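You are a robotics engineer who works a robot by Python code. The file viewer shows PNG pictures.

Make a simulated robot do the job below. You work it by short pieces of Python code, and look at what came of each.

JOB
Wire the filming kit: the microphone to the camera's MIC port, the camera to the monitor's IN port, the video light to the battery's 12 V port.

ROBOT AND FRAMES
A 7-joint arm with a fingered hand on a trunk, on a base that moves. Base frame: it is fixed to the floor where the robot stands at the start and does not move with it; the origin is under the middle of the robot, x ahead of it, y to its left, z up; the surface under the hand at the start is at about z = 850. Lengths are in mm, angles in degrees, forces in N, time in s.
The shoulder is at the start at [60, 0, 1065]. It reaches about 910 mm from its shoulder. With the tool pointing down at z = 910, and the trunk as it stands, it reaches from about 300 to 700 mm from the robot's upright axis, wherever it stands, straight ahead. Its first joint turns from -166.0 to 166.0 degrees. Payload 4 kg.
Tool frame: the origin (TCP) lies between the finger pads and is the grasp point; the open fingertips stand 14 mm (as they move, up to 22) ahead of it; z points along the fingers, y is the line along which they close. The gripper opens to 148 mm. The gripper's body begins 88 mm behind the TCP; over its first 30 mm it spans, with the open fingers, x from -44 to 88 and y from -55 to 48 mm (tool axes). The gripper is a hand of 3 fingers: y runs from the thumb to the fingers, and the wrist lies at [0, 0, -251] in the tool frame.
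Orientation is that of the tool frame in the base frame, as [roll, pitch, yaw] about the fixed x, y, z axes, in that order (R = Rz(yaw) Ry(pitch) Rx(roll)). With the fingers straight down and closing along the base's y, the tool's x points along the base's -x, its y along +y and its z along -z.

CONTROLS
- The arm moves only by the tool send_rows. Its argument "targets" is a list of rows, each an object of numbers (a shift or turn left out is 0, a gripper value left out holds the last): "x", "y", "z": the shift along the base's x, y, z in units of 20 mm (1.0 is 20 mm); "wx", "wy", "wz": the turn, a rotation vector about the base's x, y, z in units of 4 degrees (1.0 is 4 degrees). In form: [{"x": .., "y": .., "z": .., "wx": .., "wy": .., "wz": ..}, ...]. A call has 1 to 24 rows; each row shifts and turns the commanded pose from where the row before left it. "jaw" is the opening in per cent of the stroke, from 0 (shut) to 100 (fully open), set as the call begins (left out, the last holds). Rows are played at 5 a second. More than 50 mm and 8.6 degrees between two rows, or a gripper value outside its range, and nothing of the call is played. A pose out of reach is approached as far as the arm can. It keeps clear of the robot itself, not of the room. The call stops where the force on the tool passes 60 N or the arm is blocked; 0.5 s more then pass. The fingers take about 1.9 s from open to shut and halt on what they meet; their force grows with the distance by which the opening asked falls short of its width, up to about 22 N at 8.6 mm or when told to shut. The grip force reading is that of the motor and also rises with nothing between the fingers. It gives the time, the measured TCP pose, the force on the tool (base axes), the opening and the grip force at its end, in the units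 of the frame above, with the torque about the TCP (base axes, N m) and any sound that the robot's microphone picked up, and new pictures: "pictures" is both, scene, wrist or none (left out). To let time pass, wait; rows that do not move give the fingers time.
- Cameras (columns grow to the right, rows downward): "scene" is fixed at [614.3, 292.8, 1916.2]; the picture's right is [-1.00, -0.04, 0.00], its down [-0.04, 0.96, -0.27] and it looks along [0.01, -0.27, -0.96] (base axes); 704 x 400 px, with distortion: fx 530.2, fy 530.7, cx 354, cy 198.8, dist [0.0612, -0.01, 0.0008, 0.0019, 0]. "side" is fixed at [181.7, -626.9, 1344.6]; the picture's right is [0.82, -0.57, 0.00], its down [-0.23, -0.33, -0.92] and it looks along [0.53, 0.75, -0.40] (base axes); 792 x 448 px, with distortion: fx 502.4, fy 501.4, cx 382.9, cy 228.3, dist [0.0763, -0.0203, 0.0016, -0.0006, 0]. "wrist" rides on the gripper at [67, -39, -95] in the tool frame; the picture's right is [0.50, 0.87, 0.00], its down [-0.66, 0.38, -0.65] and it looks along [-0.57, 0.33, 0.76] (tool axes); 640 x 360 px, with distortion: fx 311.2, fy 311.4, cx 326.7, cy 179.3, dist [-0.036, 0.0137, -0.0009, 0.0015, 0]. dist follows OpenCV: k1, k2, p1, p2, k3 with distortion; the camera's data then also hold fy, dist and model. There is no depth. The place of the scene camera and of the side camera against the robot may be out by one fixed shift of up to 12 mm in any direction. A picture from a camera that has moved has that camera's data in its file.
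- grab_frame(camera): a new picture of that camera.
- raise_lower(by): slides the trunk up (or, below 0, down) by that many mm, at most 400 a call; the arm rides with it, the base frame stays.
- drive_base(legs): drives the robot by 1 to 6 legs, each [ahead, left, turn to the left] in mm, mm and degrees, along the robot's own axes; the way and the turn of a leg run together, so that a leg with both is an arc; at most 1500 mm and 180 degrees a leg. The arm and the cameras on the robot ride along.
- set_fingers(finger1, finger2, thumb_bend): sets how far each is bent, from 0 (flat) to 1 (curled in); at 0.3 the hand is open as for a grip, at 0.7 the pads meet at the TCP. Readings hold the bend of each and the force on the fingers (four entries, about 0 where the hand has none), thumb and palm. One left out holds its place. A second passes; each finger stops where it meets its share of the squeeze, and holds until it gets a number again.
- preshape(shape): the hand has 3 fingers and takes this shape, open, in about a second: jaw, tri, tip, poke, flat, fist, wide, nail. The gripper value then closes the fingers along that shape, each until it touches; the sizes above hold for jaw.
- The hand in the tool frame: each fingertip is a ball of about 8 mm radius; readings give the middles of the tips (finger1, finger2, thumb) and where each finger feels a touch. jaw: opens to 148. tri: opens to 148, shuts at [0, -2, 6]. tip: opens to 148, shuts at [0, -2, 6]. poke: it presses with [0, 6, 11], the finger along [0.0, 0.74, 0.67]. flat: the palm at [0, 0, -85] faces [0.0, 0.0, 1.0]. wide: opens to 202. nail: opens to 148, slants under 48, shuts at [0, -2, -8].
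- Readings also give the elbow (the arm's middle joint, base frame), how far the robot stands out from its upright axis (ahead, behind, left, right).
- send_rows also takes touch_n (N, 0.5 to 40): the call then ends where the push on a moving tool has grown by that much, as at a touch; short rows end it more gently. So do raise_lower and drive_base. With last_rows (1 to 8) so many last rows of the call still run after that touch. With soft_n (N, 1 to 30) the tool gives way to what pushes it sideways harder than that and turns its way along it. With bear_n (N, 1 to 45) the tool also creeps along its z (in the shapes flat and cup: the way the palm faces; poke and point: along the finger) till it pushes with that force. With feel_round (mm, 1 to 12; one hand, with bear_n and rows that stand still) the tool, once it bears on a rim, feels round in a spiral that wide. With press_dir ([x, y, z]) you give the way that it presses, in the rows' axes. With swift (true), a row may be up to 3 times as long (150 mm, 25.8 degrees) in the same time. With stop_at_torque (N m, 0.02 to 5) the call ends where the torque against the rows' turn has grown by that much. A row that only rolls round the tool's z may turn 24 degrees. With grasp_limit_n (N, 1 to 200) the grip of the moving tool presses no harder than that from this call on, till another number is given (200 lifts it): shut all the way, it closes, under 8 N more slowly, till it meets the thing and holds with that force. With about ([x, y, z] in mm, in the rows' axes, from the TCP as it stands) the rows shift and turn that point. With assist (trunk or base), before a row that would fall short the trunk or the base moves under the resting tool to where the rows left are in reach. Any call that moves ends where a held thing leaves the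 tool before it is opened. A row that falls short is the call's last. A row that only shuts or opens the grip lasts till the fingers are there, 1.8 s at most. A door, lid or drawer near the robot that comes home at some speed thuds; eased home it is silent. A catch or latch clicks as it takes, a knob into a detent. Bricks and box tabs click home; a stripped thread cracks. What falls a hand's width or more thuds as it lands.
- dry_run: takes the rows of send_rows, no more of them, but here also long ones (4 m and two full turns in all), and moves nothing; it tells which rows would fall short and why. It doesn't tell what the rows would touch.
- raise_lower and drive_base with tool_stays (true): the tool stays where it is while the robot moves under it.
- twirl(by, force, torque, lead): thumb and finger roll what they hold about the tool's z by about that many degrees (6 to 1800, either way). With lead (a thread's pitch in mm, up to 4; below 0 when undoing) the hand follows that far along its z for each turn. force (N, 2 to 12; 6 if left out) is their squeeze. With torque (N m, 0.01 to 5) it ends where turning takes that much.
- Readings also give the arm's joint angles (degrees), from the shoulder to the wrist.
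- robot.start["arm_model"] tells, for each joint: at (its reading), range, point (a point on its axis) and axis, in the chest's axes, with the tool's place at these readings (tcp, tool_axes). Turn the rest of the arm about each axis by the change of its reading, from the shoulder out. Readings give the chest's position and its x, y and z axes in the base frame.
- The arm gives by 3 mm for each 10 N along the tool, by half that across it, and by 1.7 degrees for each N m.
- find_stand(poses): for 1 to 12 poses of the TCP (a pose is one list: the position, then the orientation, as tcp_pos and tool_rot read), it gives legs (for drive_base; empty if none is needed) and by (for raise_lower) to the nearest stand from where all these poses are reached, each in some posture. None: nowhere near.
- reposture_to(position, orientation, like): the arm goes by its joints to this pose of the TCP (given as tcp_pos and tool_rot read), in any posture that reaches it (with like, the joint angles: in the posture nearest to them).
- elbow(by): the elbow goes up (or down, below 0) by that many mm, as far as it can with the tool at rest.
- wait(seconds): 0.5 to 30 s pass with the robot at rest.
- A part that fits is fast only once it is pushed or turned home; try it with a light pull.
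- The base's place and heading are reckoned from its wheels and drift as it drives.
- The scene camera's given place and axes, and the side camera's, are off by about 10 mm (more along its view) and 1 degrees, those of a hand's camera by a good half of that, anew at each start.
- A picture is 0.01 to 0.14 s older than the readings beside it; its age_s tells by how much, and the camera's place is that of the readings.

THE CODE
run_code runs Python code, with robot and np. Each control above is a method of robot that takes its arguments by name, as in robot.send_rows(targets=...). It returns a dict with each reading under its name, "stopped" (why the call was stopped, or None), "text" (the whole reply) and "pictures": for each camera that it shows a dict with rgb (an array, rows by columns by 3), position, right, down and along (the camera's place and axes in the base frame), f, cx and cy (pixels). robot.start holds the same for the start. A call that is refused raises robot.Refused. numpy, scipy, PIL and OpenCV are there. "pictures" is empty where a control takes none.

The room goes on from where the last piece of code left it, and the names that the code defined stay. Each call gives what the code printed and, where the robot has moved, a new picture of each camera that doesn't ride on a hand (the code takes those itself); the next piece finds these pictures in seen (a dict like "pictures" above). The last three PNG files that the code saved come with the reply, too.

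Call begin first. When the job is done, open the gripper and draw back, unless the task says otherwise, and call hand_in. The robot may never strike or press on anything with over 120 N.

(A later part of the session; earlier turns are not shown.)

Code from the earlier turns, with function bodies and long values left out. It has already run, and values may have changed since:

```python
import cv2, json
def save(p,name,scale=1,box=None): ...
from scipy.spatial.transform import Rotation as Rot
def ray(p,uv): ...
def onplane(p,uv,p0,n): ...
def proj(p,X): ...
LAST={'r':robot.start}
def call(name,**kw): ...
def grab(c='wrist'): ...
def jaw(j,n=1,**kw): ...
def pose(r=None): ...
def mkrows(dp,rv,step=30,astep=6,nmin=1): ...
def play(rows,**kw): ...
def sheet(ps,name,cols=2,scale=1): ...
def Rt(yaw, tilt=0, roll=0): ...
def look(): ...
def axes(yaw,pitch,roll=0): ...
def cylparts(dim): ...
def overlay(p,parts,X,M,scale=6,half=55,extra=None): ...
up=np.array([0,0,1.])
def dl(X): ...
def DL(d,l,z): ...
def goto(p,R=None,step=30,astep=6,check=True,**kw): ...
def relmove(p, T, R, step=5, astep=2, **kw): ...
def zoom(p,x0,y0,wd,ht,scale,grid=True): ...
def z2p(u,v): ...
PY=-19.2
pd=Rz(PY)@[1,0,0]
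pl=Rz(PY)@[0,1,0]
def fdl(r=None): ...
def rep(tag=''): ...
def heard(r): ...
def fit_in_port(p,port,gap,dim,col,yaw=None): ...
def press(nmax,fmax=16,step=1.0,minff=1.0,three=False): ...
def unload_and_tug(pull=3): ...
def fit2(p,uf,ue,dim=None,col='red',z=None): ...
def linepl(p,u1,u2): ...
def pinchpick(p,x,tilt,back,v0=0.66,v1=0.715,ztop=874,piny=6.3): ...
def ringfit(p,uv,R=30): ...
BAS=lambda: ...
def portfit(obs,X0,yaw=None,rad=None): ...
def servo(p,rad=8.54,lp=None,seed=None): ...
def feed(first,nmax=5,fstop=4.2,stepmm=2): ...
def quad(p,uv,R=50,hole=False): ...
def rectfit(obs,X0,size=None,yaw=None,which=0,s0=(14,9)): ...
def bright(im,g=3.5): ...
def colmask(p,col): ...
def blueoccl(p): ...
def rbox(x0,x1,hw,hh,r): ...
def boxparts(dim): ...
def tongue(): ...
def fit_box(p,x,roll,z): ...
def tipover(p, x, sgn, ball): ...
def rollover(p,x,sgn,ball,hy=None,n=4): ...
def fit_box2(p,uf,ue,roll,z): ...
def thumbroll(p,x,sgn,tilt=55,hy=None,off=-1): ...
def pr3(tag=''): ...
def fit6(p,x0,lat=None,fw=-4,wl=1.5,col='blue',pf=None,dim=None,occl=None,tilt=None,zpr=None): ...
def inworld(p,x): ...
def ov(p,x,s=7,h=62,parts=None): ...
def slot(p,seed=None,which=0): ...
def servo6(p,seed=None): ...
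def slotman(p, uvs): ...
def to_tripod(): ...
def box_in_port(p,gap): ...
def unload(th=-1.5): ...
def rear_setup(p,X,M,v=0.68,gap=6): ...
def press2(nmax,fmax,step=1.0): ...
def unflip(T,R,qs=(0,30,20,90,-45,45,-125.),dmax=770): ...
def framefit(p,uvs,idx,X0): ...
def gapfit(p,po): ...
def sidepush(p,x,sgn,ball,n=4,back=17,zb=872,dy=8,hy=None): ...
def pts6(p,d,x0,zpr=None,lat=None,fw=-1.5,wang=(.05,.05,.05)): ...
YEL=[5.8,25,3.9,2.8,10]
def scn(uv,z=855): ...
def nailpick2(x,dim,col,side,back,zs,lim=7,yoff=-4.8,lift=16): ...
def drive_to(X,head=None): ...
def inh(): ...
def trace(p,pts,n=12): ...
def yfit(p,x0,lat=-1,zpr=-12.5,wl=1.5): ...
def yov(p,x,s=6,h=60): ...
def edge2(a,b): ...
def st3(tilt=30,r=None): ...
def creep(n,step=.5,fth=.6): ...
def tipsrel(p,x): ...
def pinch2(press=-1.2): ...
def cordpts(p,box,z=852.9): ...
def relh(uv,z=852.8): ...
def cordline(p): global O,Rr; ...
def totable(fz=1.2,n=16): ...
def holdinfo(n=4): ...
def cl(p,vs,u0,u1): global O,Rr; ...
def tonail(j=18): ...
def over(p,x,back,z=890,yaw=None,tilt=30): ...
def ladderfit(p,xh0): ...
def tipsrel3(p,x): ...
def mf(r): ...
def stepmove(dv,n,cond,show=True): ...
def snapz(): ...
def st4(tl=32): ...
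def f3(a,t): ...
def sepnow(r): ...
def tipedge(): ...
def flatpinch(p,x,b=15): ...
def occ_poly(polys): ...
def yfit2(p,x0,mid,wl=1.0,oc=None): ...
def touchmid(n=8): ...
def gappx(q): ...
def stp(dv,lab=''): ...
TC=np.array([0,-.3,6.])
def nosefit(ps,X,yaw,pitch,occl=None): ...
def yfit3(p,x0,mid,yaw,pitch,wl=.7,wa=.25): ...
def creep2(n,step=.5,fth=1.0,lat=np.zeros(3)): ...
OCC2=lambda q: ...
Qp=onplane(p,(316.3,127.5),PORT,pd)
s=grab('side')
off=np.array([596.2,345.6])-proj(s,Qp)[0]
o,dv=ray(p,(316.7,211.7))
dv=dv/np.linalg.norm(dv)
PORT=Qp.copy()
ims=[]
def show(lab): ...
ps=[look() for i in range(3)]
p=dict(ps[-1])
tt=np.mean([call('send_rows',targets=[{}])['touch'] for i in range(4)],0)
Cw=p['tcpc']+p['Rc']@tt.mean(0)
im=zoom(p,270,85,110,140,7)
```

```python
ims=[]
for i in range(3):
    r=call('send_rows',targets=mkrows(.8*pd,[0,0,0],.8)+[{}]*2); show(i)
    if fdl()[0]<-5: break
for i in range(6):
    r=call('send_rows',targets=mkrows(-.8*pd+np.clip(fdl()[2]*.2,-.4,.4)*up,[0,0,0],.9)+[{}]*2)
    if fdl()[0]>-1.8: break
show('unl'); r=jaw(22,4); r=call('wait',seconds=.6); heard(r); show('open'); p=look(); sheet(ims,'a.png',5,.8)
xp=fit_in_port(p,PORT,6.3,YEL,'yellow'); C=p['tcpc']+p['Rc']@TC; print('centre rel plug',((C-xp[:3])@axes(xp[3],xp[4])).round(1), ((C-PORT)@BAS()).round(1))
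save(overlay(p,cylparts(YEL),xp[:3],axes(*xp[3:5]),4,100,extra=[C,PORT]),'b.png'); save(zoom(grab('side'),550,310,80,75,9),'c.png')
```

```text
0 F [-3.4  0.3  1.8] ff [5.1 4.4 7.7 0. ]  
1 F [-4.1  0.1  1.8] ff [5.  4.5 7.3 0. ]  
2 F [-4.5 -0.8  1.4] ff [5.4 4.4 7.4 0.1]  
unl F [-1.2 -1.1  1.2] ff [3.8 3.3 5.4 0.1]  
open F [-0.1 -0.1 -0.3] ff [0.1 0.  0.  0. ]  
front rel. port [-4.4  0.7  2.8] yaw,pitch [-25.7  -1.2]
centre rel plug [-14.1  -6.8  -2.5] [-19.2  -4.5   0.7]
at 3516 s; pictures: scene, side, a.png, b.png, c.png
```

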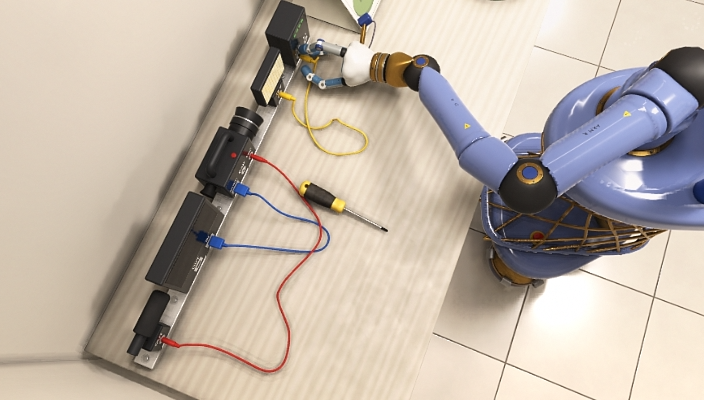

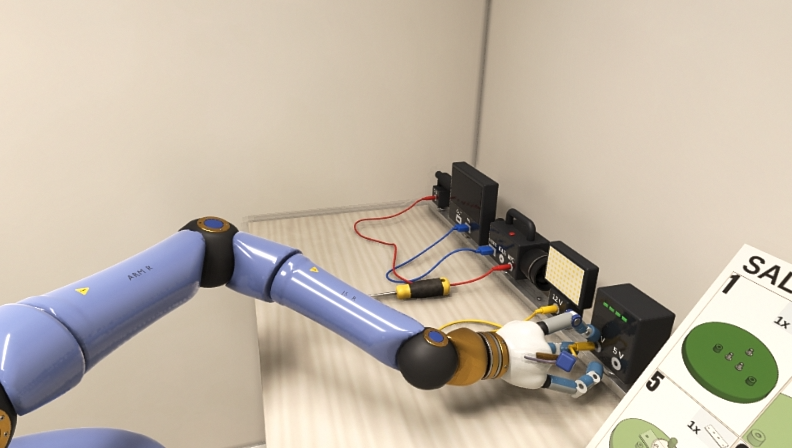

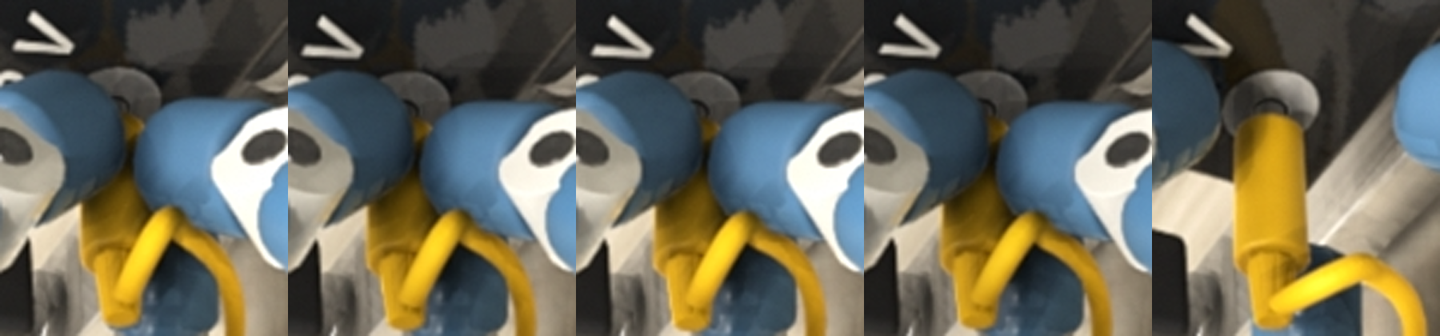

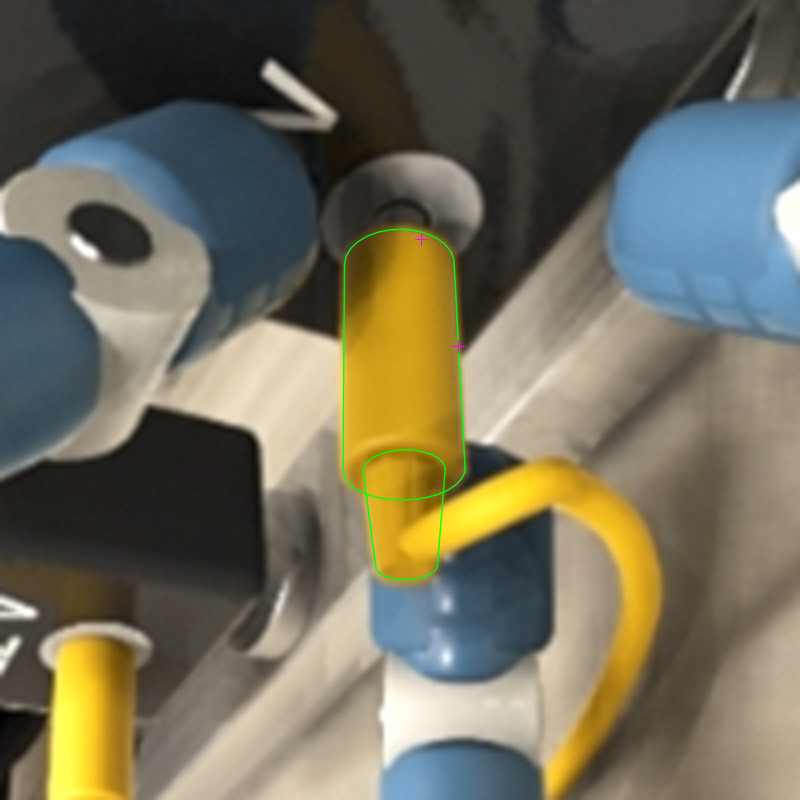

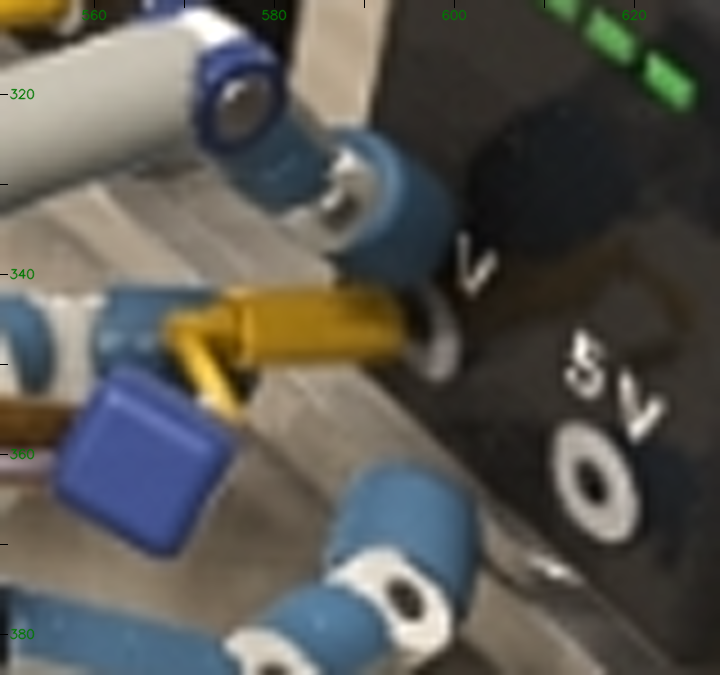

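```python
c=proj(p,np.vstack(cylparts(YEL))@axes(*xp[3:5]).T+xp[:3]); cc=((c.min(0)+c.max(0))/2).astype(int)-100
uv=cc+(np.array([402,219])+.5)/4-.5; s=grab('side'); tuv=cc+(np.array([405,566])+.5)/4-.5
for dd in (834,835.5,837):
    Qp=onplane(p,uv,DL(dd,0,0),pd); off=np.array([596.2,345.6])-proj(s,Qp)[0]; o,dv=ray(p,tuv); dv=dv/np.linalg.norm(dv)
    ts=np.arange(95,125,.5); Xs=o+ts[:,None]*dv; i=np.argmin(abs(np.linalg.norm(Xs-Qp,axis=1)-41.5)); print(dd,dl(Qp),((Xs[i]-Qp)@BAS()).round(1),(proj(s,Xs[i])[0]+off).round(1))
Qp=onplane(p,uv,DL(835.5,0,0),pd); xp=fit_in_port(p,Qp,6.3,YEL,'yellow'); C=p['tcpc']+p['Rc']@TC; print('centre rel plug',((C-xp[:3])@axes(xp[3],xp[4])).round(1))
save(overlay(p,cylparts(YEL),xp[:3],axes(*xp[3:5]),4,100,extra=[C,Qp]),'b.png')
```

```text
834 [834.1 -24.2 901.5] [-41.5   2.3   2.9] [570.  347.4]
835.5 [835.6 -23.  900.7] [-41.2   3.6   2.1] [569.6 347.3]
837 [837.1 -21.8 899.9] [-41.2   4.6   1.5] [569.2 347.2]
front rel. port [-6.1  1.   0.5] yaw,pitch [-25.1  -1.2]
centre rel plug [-12.7  -5.2  -3.5]
at 3516 s; pictures: b.png
```

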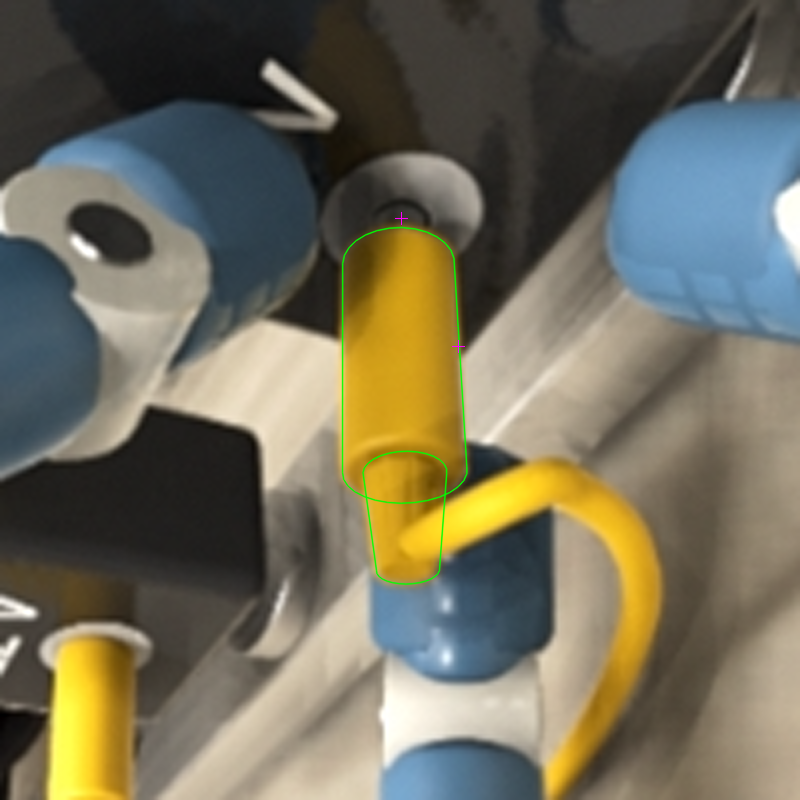

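```python
PORT=Qp.copy(); Rg=Rt(PY-2,77); G=xp[:3]-17*axes(xp[3],xp[4])[:,0]+[0,0,.3]
r=relmove(p,G-Rg@TC,Rg,step=1.5,astep=1.2,touch_n=2); r=call('wait',seconds=.6); print(fdl(),r['finger forces'])
r=jaw(13,3,grasp_limit_n=6); r=call('wait',seconds=.5); print(r['fingertips'],r['finger forces'],fdl()); p=look()
xp=fit_in_port(p,PORT,6.3,YEL,'yellow'); C=p['tcpc']+p['Rc']@TC; print('centre rel plug',((C-xp[:3])@axes(xp[3],xp[4])).round(1))
save(overlay(p,cylparts(YEL),xp[:3],axes(*xp[3:5]),4,100,extra=[C,PORT]),'b.png'); save(zoom(grab('side'),550,310,80,75,9),'c.png')
```

```text
[0.2 0.1 0.1] [0.0, 0.0, 0.0, 0.0, 0.0, 0.0]
[[15.2, 8.9, 6.0], [-15.4, 8.4, 5.6], [0.2, -16.6, 5.5]] [0.0, 0.0, 0.1, 0.1, 0.0, 0.0] [0.  0.4 0.1]
front rel. port [-7.9  1.2  0.5] yaw,pitch [-30.1   4. ]
centre rel plug [-15.6  -0.2  -0. ]
at 3520 s; pictures: scene, side, b.png, c.png
```

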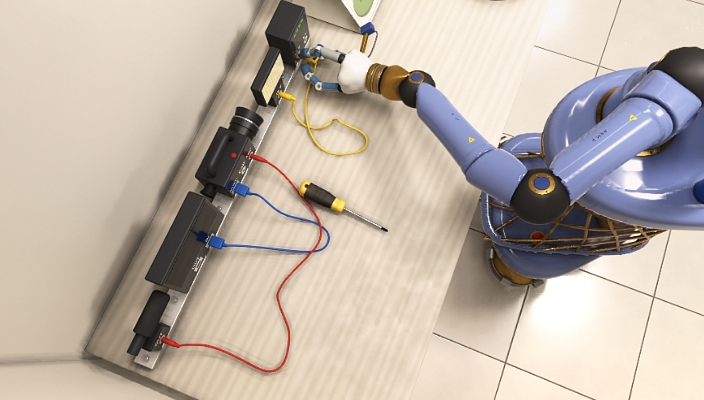

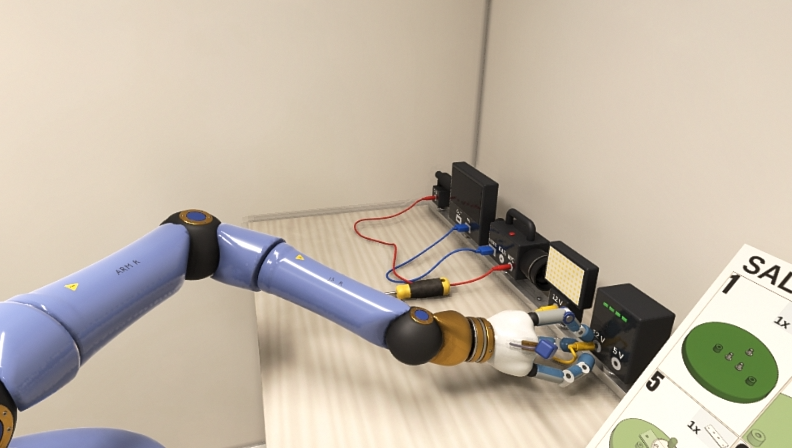

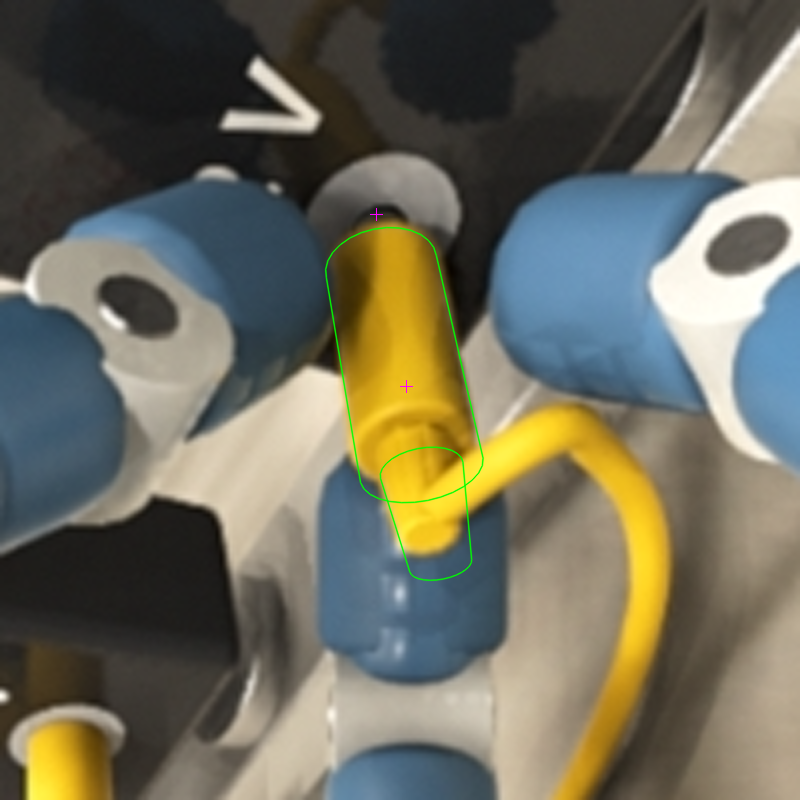

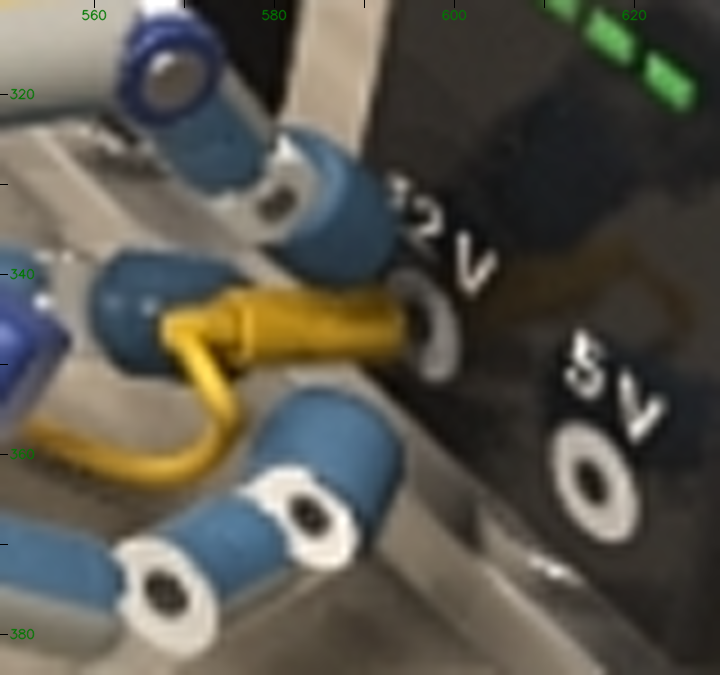

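```python
ims=[]; r=call('send_rows',targets=[{}]*6,jaw=0,grasp_limit_n=6); r=call('wait',seconds=.6); print(r['fingertips'],r['finger forces'],fdl(),r['touch']); show('closed')
p=look(); tt=np.mean([call('send_rows',targets=[{}])['touch'] for i in range(3)],0); print(tt.round(1)); Cw=p['tcpc']+p['Rc']@tt.mean(0); print('grip centre rel port',((Cw-PORT)@BAS()).round(1))
save(zoom(p,265,80,120,140,5),'a.png')
```

```text
[[10.4, 6.6, 6.2], [-10.3, 6.4, 7.1], [-0.2, -12.1, 6.9]] [3.6, 4.8, 0.0, 0.1, 5.9, 0.1] [-0.2 -0.2  1.1] [[5.6, 2.4, 5.2], [-6.0, 3.0, 6.2], [0.2, -5.4, 8.4]]
closed F [-0.2 -0.2  1.1] ff [3.6 4.8 5.9 0.1]  
[[ 5.2  3.1  6. ]
 [-5.9  2.8  6.4]
 [-0.2 -6.   7.9]]
grip centre rel port [-22.8   4.2  -0.8]
at 3523 s; pictures: scene, side, a.png
```

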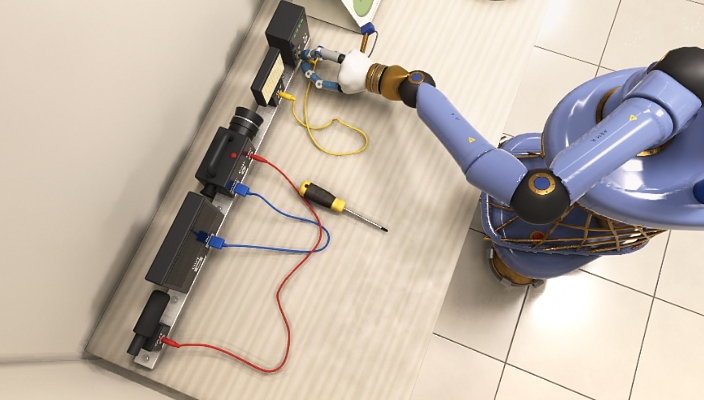

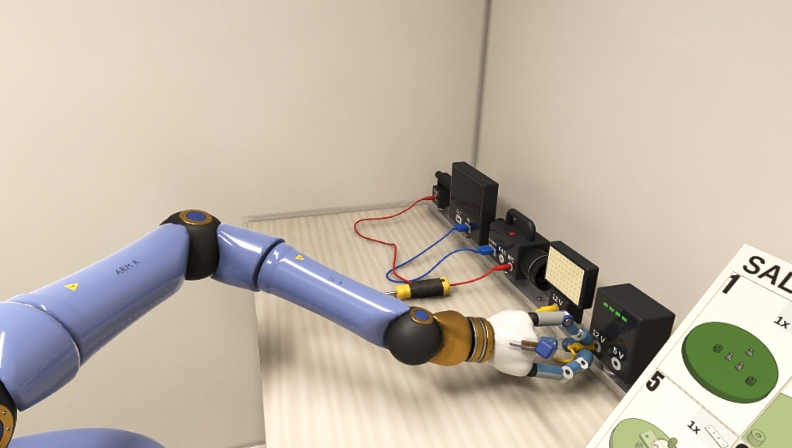

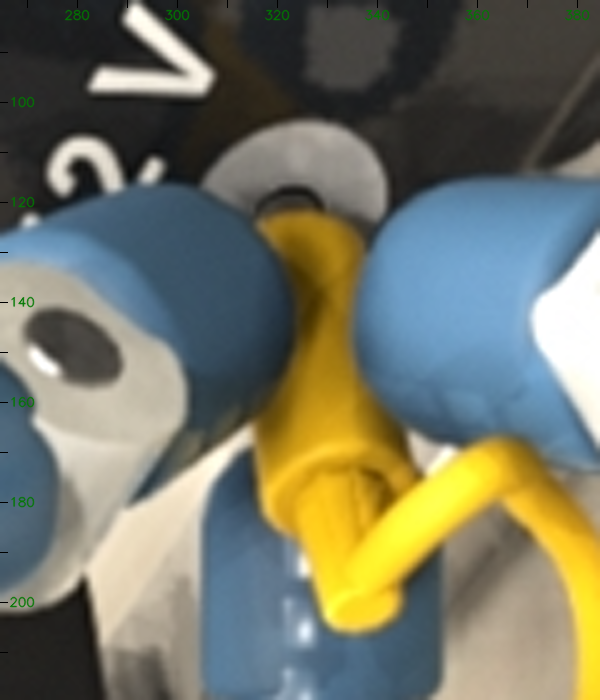

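```python
ims=[]
for i in range(4):
    r=call('send_rows',targets=mkrows(.7*pd,[0,0,0],.8)+[{}]*3)
    if fdl()[0]<-2: break
show('in')
for i in range(3):
    T0,R0=pose(); rv=np.array([0,0,1.7]); Rr_=Rot.from_rotvec(rv,degrees=True).as_matrix()
    dp=(Rr_-np.eye(3))@(T0-PORT)+.4*pd-.1*pl-.15*up
    r=call('send_rows',targets=mkrows(dp,rv,1,.9)+[{}]*3); show(i)
r=call('send_rows',targets=[{}]*5,jaw=0,grasp_limit_n=14); show('firm'); sheet(ims,'b.png',5,.8)
ims=press(14,fmax=15,three=True); sheet(ims[-8:],'a.png',4,.8)
```

```text
in F [-2.4  0.7  0.7] ff [5.2 7.3 7.4 0. ]  
0 F [-1.4  0.9  0.5] ff [4.2 5.6 5.7 0.1]  
1 F [-2.9  0.8  1.4] ff [5.3 6.7 7.9 0. ]  
2 F [-3.1  1.5  1. ] ff [5.2 7.  8.1 0. ]  
firm F [-2.6  0.6  1.6] ff [12.  14.2 15.9  0.1]  
0 tcp [-28.8   1.5   1.9] F [-3.1  1.   1.2] ff [12.1 14.6 15.8] tips [-2.9 -8.3 -8.1] [-3.  10.1 -8.9] [11.7  0.5 -0.6]
1 tcp [-28.3   2.6   2.2] F [-5.   0.7  1.3] ff [12.9 15.  16. ] tips [-2.9 -8.3 -8.1] [-3.  10.1 -8.9] [11.7  0.5 -0.6]
2 tcp [-28.    1.7   1.8] F [-6.1  0.   1.1] ff [13.5 15.3 16.1] tips [-2.9 -8.3 -8.1] [-3.  10.1 -8.9] [11.7  0.5 -0.6]
3 tcp [-28.    1.7   1.8] F [-6.3  0.5  1.4] ff [13.6 15.3 16.1] tips [-2.9 -8.3 -8.1] [-3.  10.1 -8.9] [11.7  0.5 -0.6]
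4 tcp [-27.5   1.8   2. ] F [-8.   0.3  1.2] ff [13.9 15.5 16.1] tips [-2.9 -8.3 -8.1] [-3.  10.1 -8.9] [11.7  0.5 -0.6]
5 tcp [-26.1   1.4   4. ] F [-9.3  0.4  0.7] ff [14.3 15.7 16.2] tips [-2.9 -8.3 -8.1] [-3.  10.1 -8.9] [11.6  0.1  0.9]
6 tcp [-25.6   1.5   4.2] F [-10.4   0.5   1. ] ff [14.7 16.  16.1] tips [-2.9 -8.3 -8.1] [-3.  10.1 -8.9] [11.6  0.1  0.9]
7 tcp [-24.3   2.6   3.3] F [-7.2 -0.1  0.7] ff [14.6 15.8 15.7] tips [-2.9 -8.3 -8.1] [-3.  10.1 -8.9] [11.6  0.1  0.9]
   heard: snap
8 tcp [-23.3   2.1   2.3] F [-8.1 -0.6 -0.2] ff [14.9 15.7 15.1] tips [-2.9 -8.3 -8.1] [-3.  10.1 -8.9] [11.6  0.1  0.9]
at 3540 s; pictures: scene, side, b.png, a.png
```

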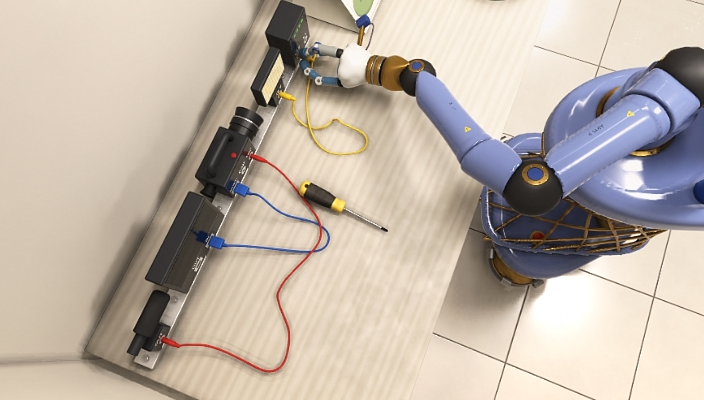

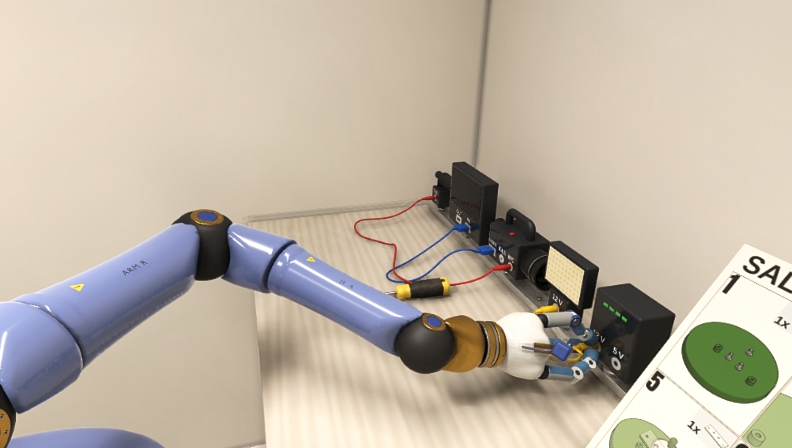

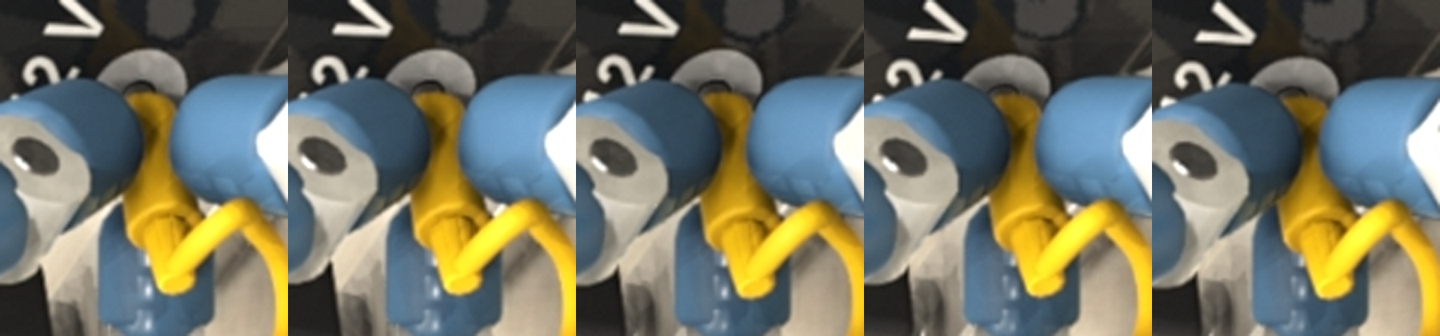

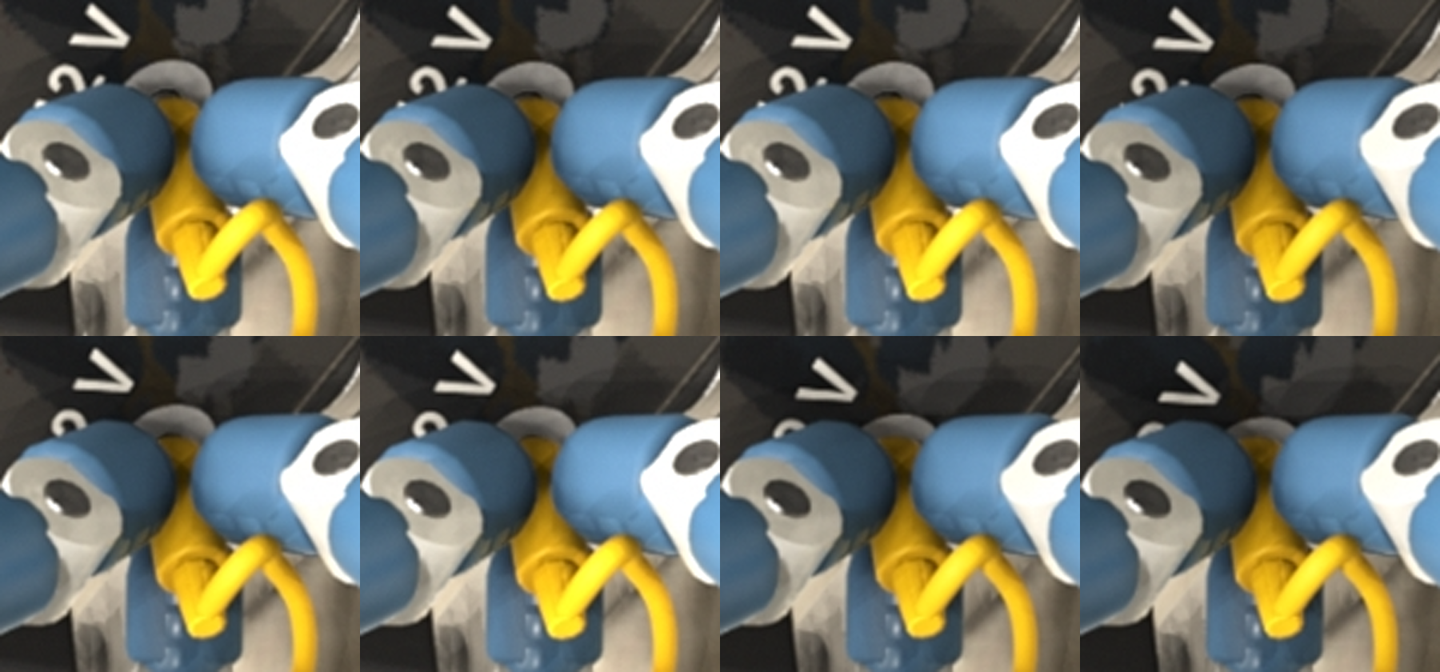

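```python
ims=press(8,fmax=15,three=True); print(LAST['r']['touch']); unload(); unload_and_tug(3)
for i in range(6):
    r=call('send_rows',targets=mkrows(.8*pd,[0,0,0],.8)+[{}]*3)
    if fdl()[0]<-2: break
print(fdl()); r=jaw(24,4); r=call('wait',seconds=.6); heard(r); print(r['finger forces']); p=look(); save(zoom(p,240,60,190,200,4,False),'a.png'); save(zoom(grab('side'),550,310,80,75,9),'b.png')
```

```text
0 tcp [-22.6   2.2   3.7] F [-8.4 -0.9 -0. ] ff [15.2 15.7 15.7] tips [-2.9 -8.3 -8.1] [-3.  10.1 -8.9] [11.6  0.1  0.9]
1 tcp [-22.3   1.9   3.6] F [-10.7   0.2   0.2] ff [15.  16.1 16. ] tips [-2.9 -8.3 -8.1] [-3.  10.1 -8.9] [11.6  0.1  0.9]
2 tcp [-20.6   2.2   2.3] F [-13.1   0.1  -1. ] ff [15.6 16.5 15.2] tips [-2.9 -8.3 -8.1] [-3.  10.1 -8.9] [10.2  0.3 -0.5]
3 tcp [-20.3   2.2   2.1] F [-15.8  -0.5   0.2] ff [15.9 16.6 16.4] tips [-2.9 -8.3 -8.1] [-3.  10.1 -8.9] [10.2  0.3 -0.5]
[[5.0, 3.5, 4.9], [-5.2, 4.7, 6.1], [0.1, -3.9, 5.5]]
unloaded 6 [-1.5 -0.3 -1.5] [-22.9   1.3   2. ]
tug 3 [-23.1   1.8   3. ] [ 5.   1.4 -0.1]
rest [ 2.6  0.5 -0.7]
[-3.5 -0.3 -0.3]
[0.1, 0.0, 0.1, 0.0, 1.7, 0.0]
at 3564 s; pictures: scene, side, a.png, b.png
```

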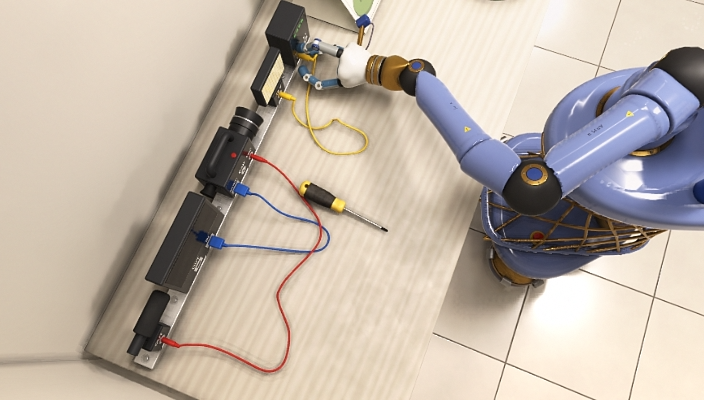

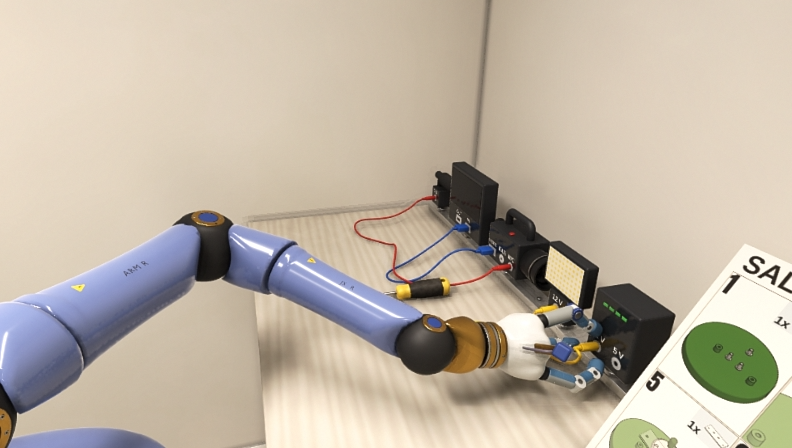

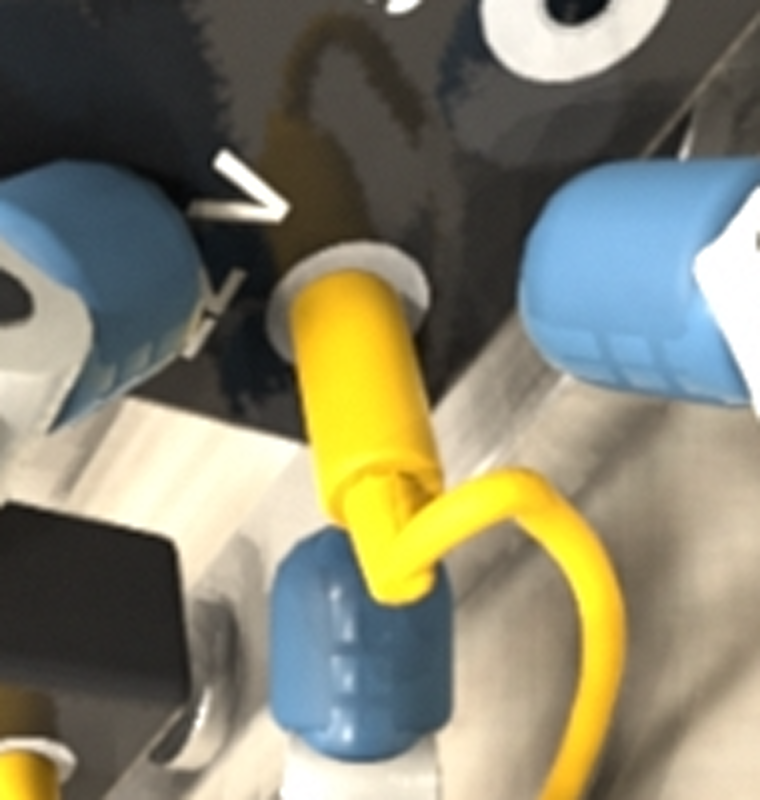

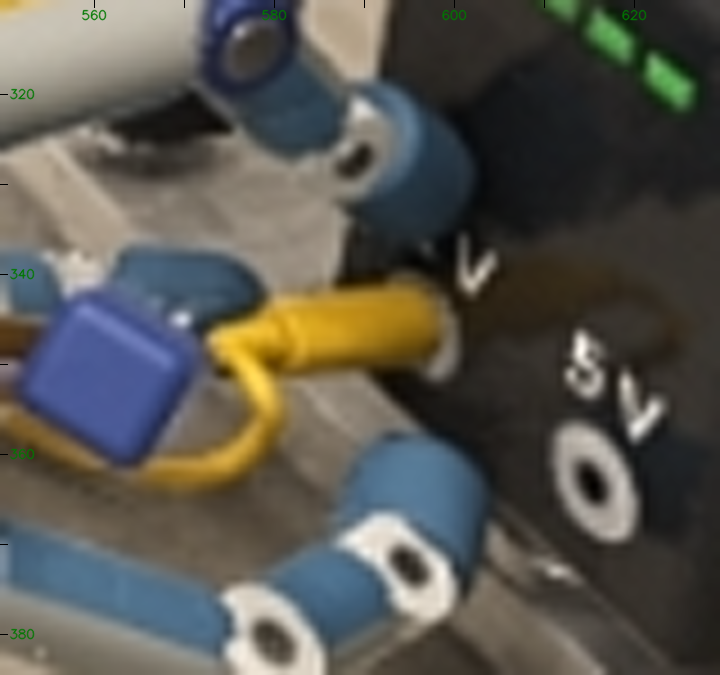

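```python
r=play(mkrows(-3*pd,[0,0,0],1.5)+mkrows(-1*pd+[0,0,40],[0,0,0],3),touch_n=3); print(r['finger forces'],fdl()); r=call('wait',seconds=.5); p1=look()
r=play(mkrows(-45*pd+[0,0,15],[0,0,0],6),touch_n=3); r=goto(DL(735,0,960),Rt(PY,55),step=10,astep=4); r=call('wait',seconds=.5); p=look(); save(p1,'b.png',1.5); save(p,'a.png',2); print(r['joint angles'],r['elbow'])
```

```text
[0.1, 0.1, 0.0, 0.1, 0.0, 0.0] [ 0.6 -0.4  1.1]
[-48.6, 50.2, -66.1, 110.9, -51.4, -20.4, -86.3] [267.9, -5.8, 1253.5]
at 3572 s; pictures: scene, side, b.png, a.png
```

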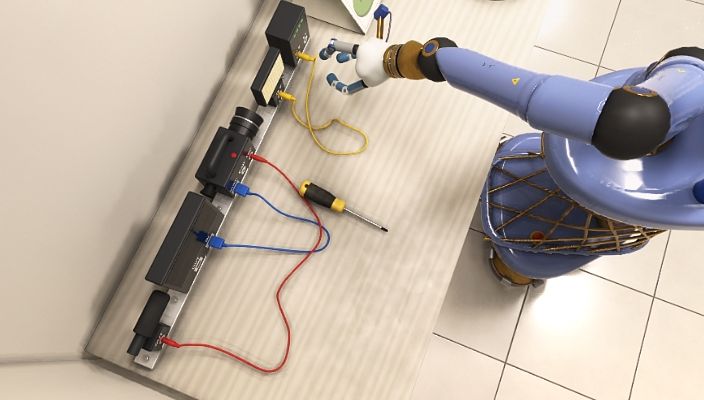

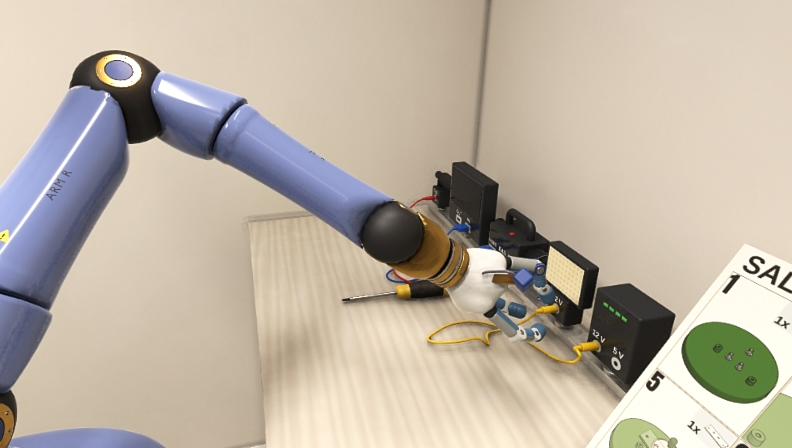

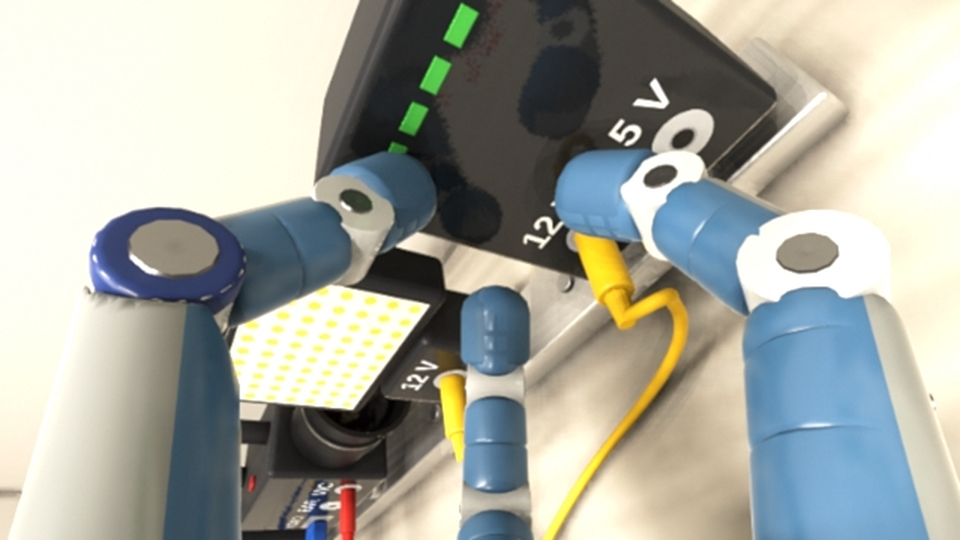

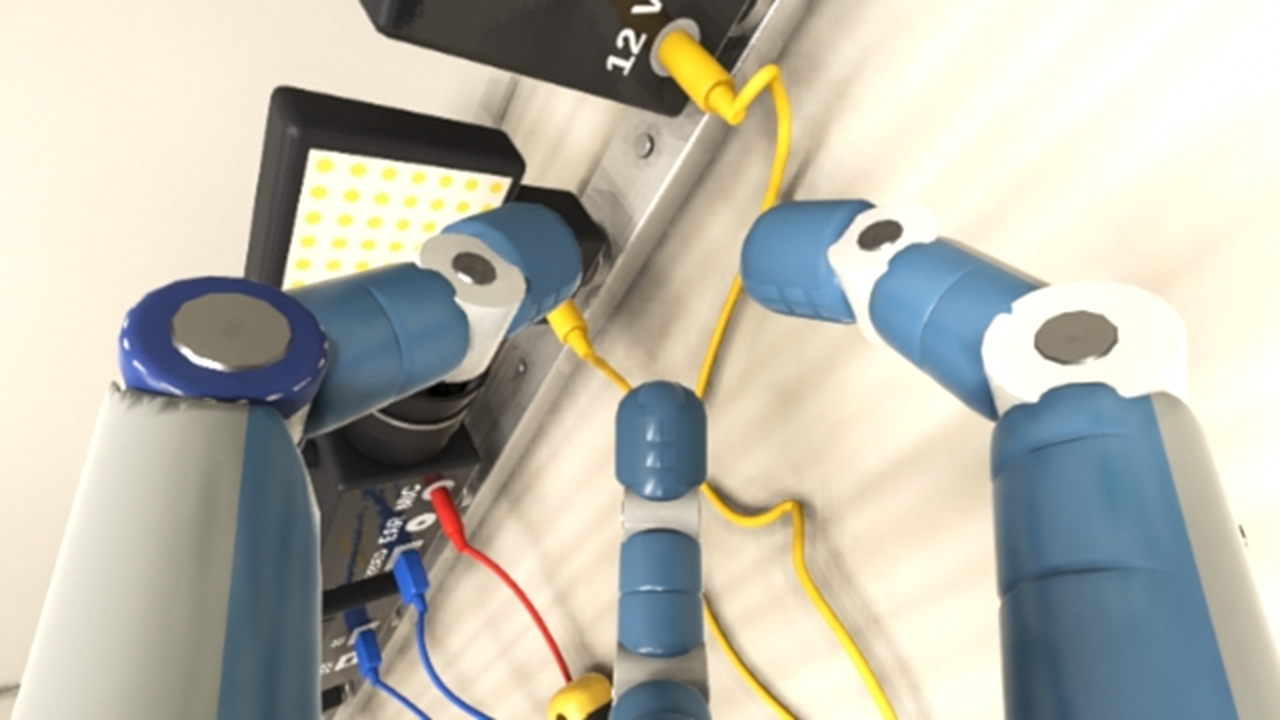

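```python
r=goto(DL(680,30,1010),Rt(PY,55),step=14,astep=4); r=call('send_rows',targets=[{}]*2,grasp_limit_n=200); r=call('preshape',shape='jaw'); r=jaw(100,8)
r=goto(DL(705,-10,1005),Rt(PY-5,58),step=12,astep=4); r=call('wait',seconds=.6); pA=look()
r=goto(DL(700,200,1010),Rt(PY,55),step=16,astep=4); r=call('wait',seconds=.6); pB=look()
save(pA,'a.png',2.2); save(pB,'b.png',2.2); print(r['width'],r['joint angles'])
```

```text
146.5 [-47.0, 38.8, -34.4, 89.7, -48.0, 22.0, -93.5]
at 3583 s; pictures: scene, side, a.png, b.png
```

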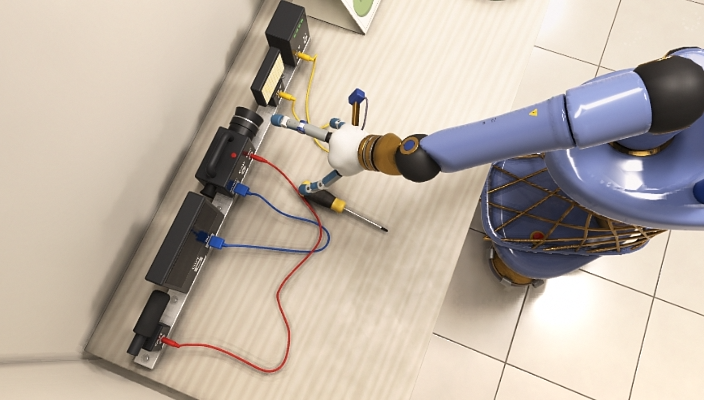

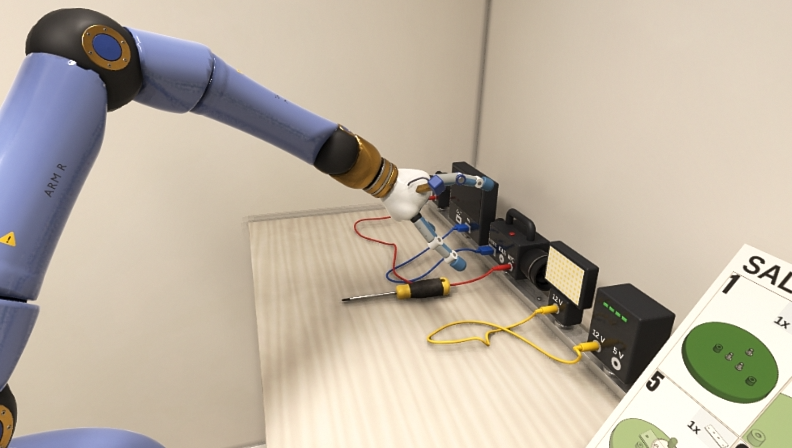

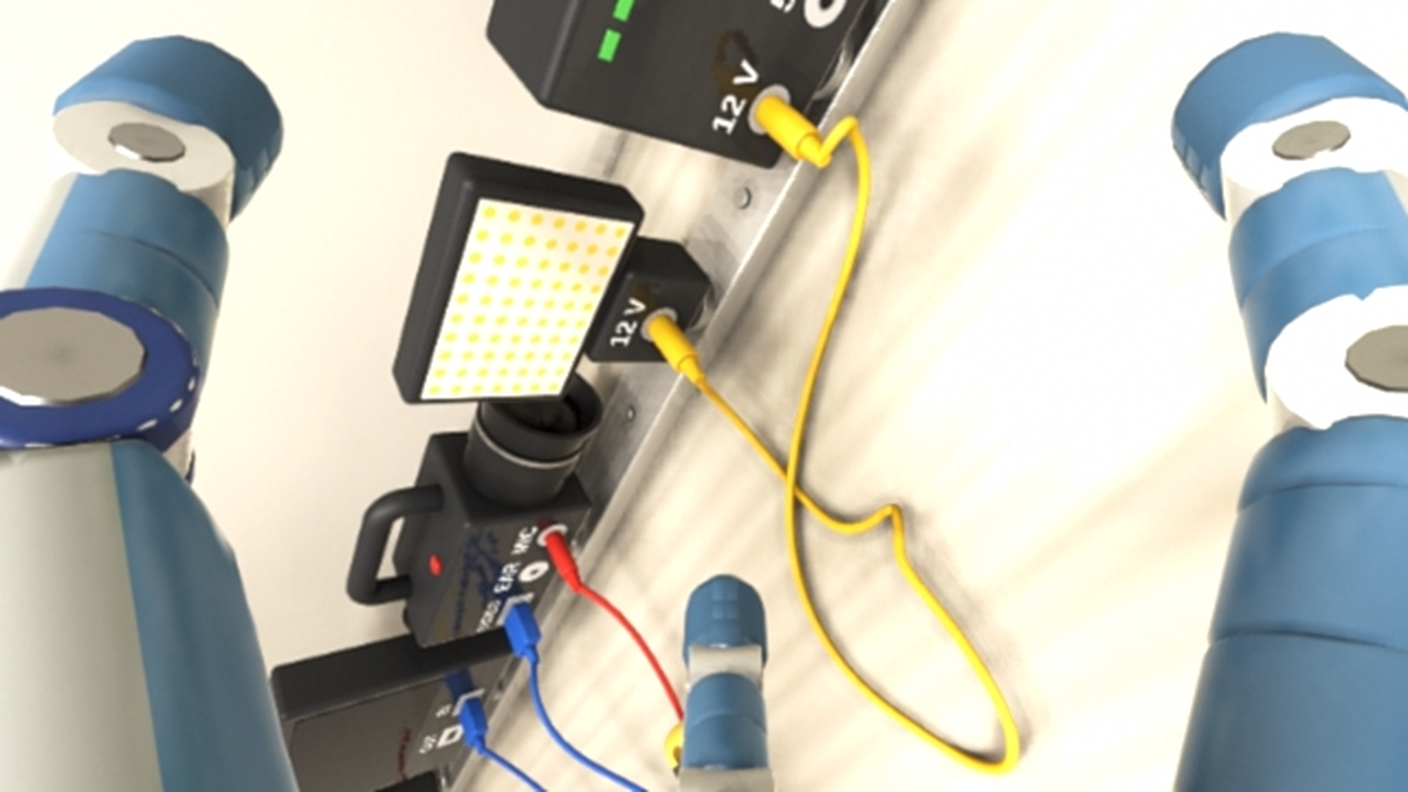

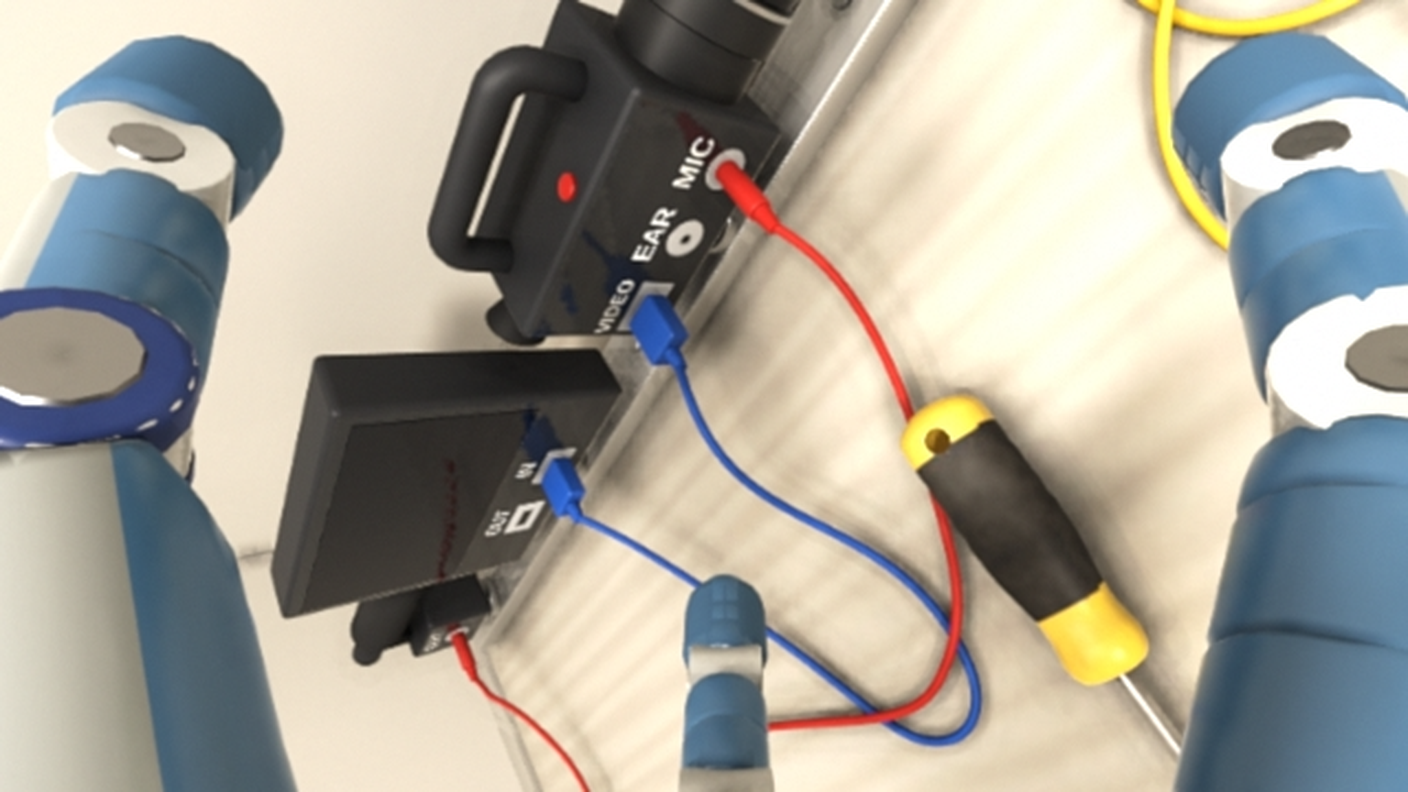

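```python
r=goto(DL(520,60,1090),Rt(PY,35),step=18,astep=4); r=call('wait',seconds=5); heard(r); print(r['width'],r['finger forces'],r['mean force'])
s0=robot.start['pictures']['scene']; s1=grab('scene'); sheet([s0,s1],'a.png',1,1.6)
d0=robot.start['pictures'].get('side'); d1=grab('side')
sheet([zoom(d1,400,150,260,250,3,False)]+([zoom(d0,400,150,260,250,3,False)] if d0 else []),'b.png',2)
save(zoom(s1,110,20,240,360,3,False),'c.png')
```

```text
146.5 [0.0, 0.1, 0.1, 0.0, 0.0, 0.0] [0.07, 0.09, 0.02]
at 3591 s; pictures: scene, side, a.png, b.png, c.png
```

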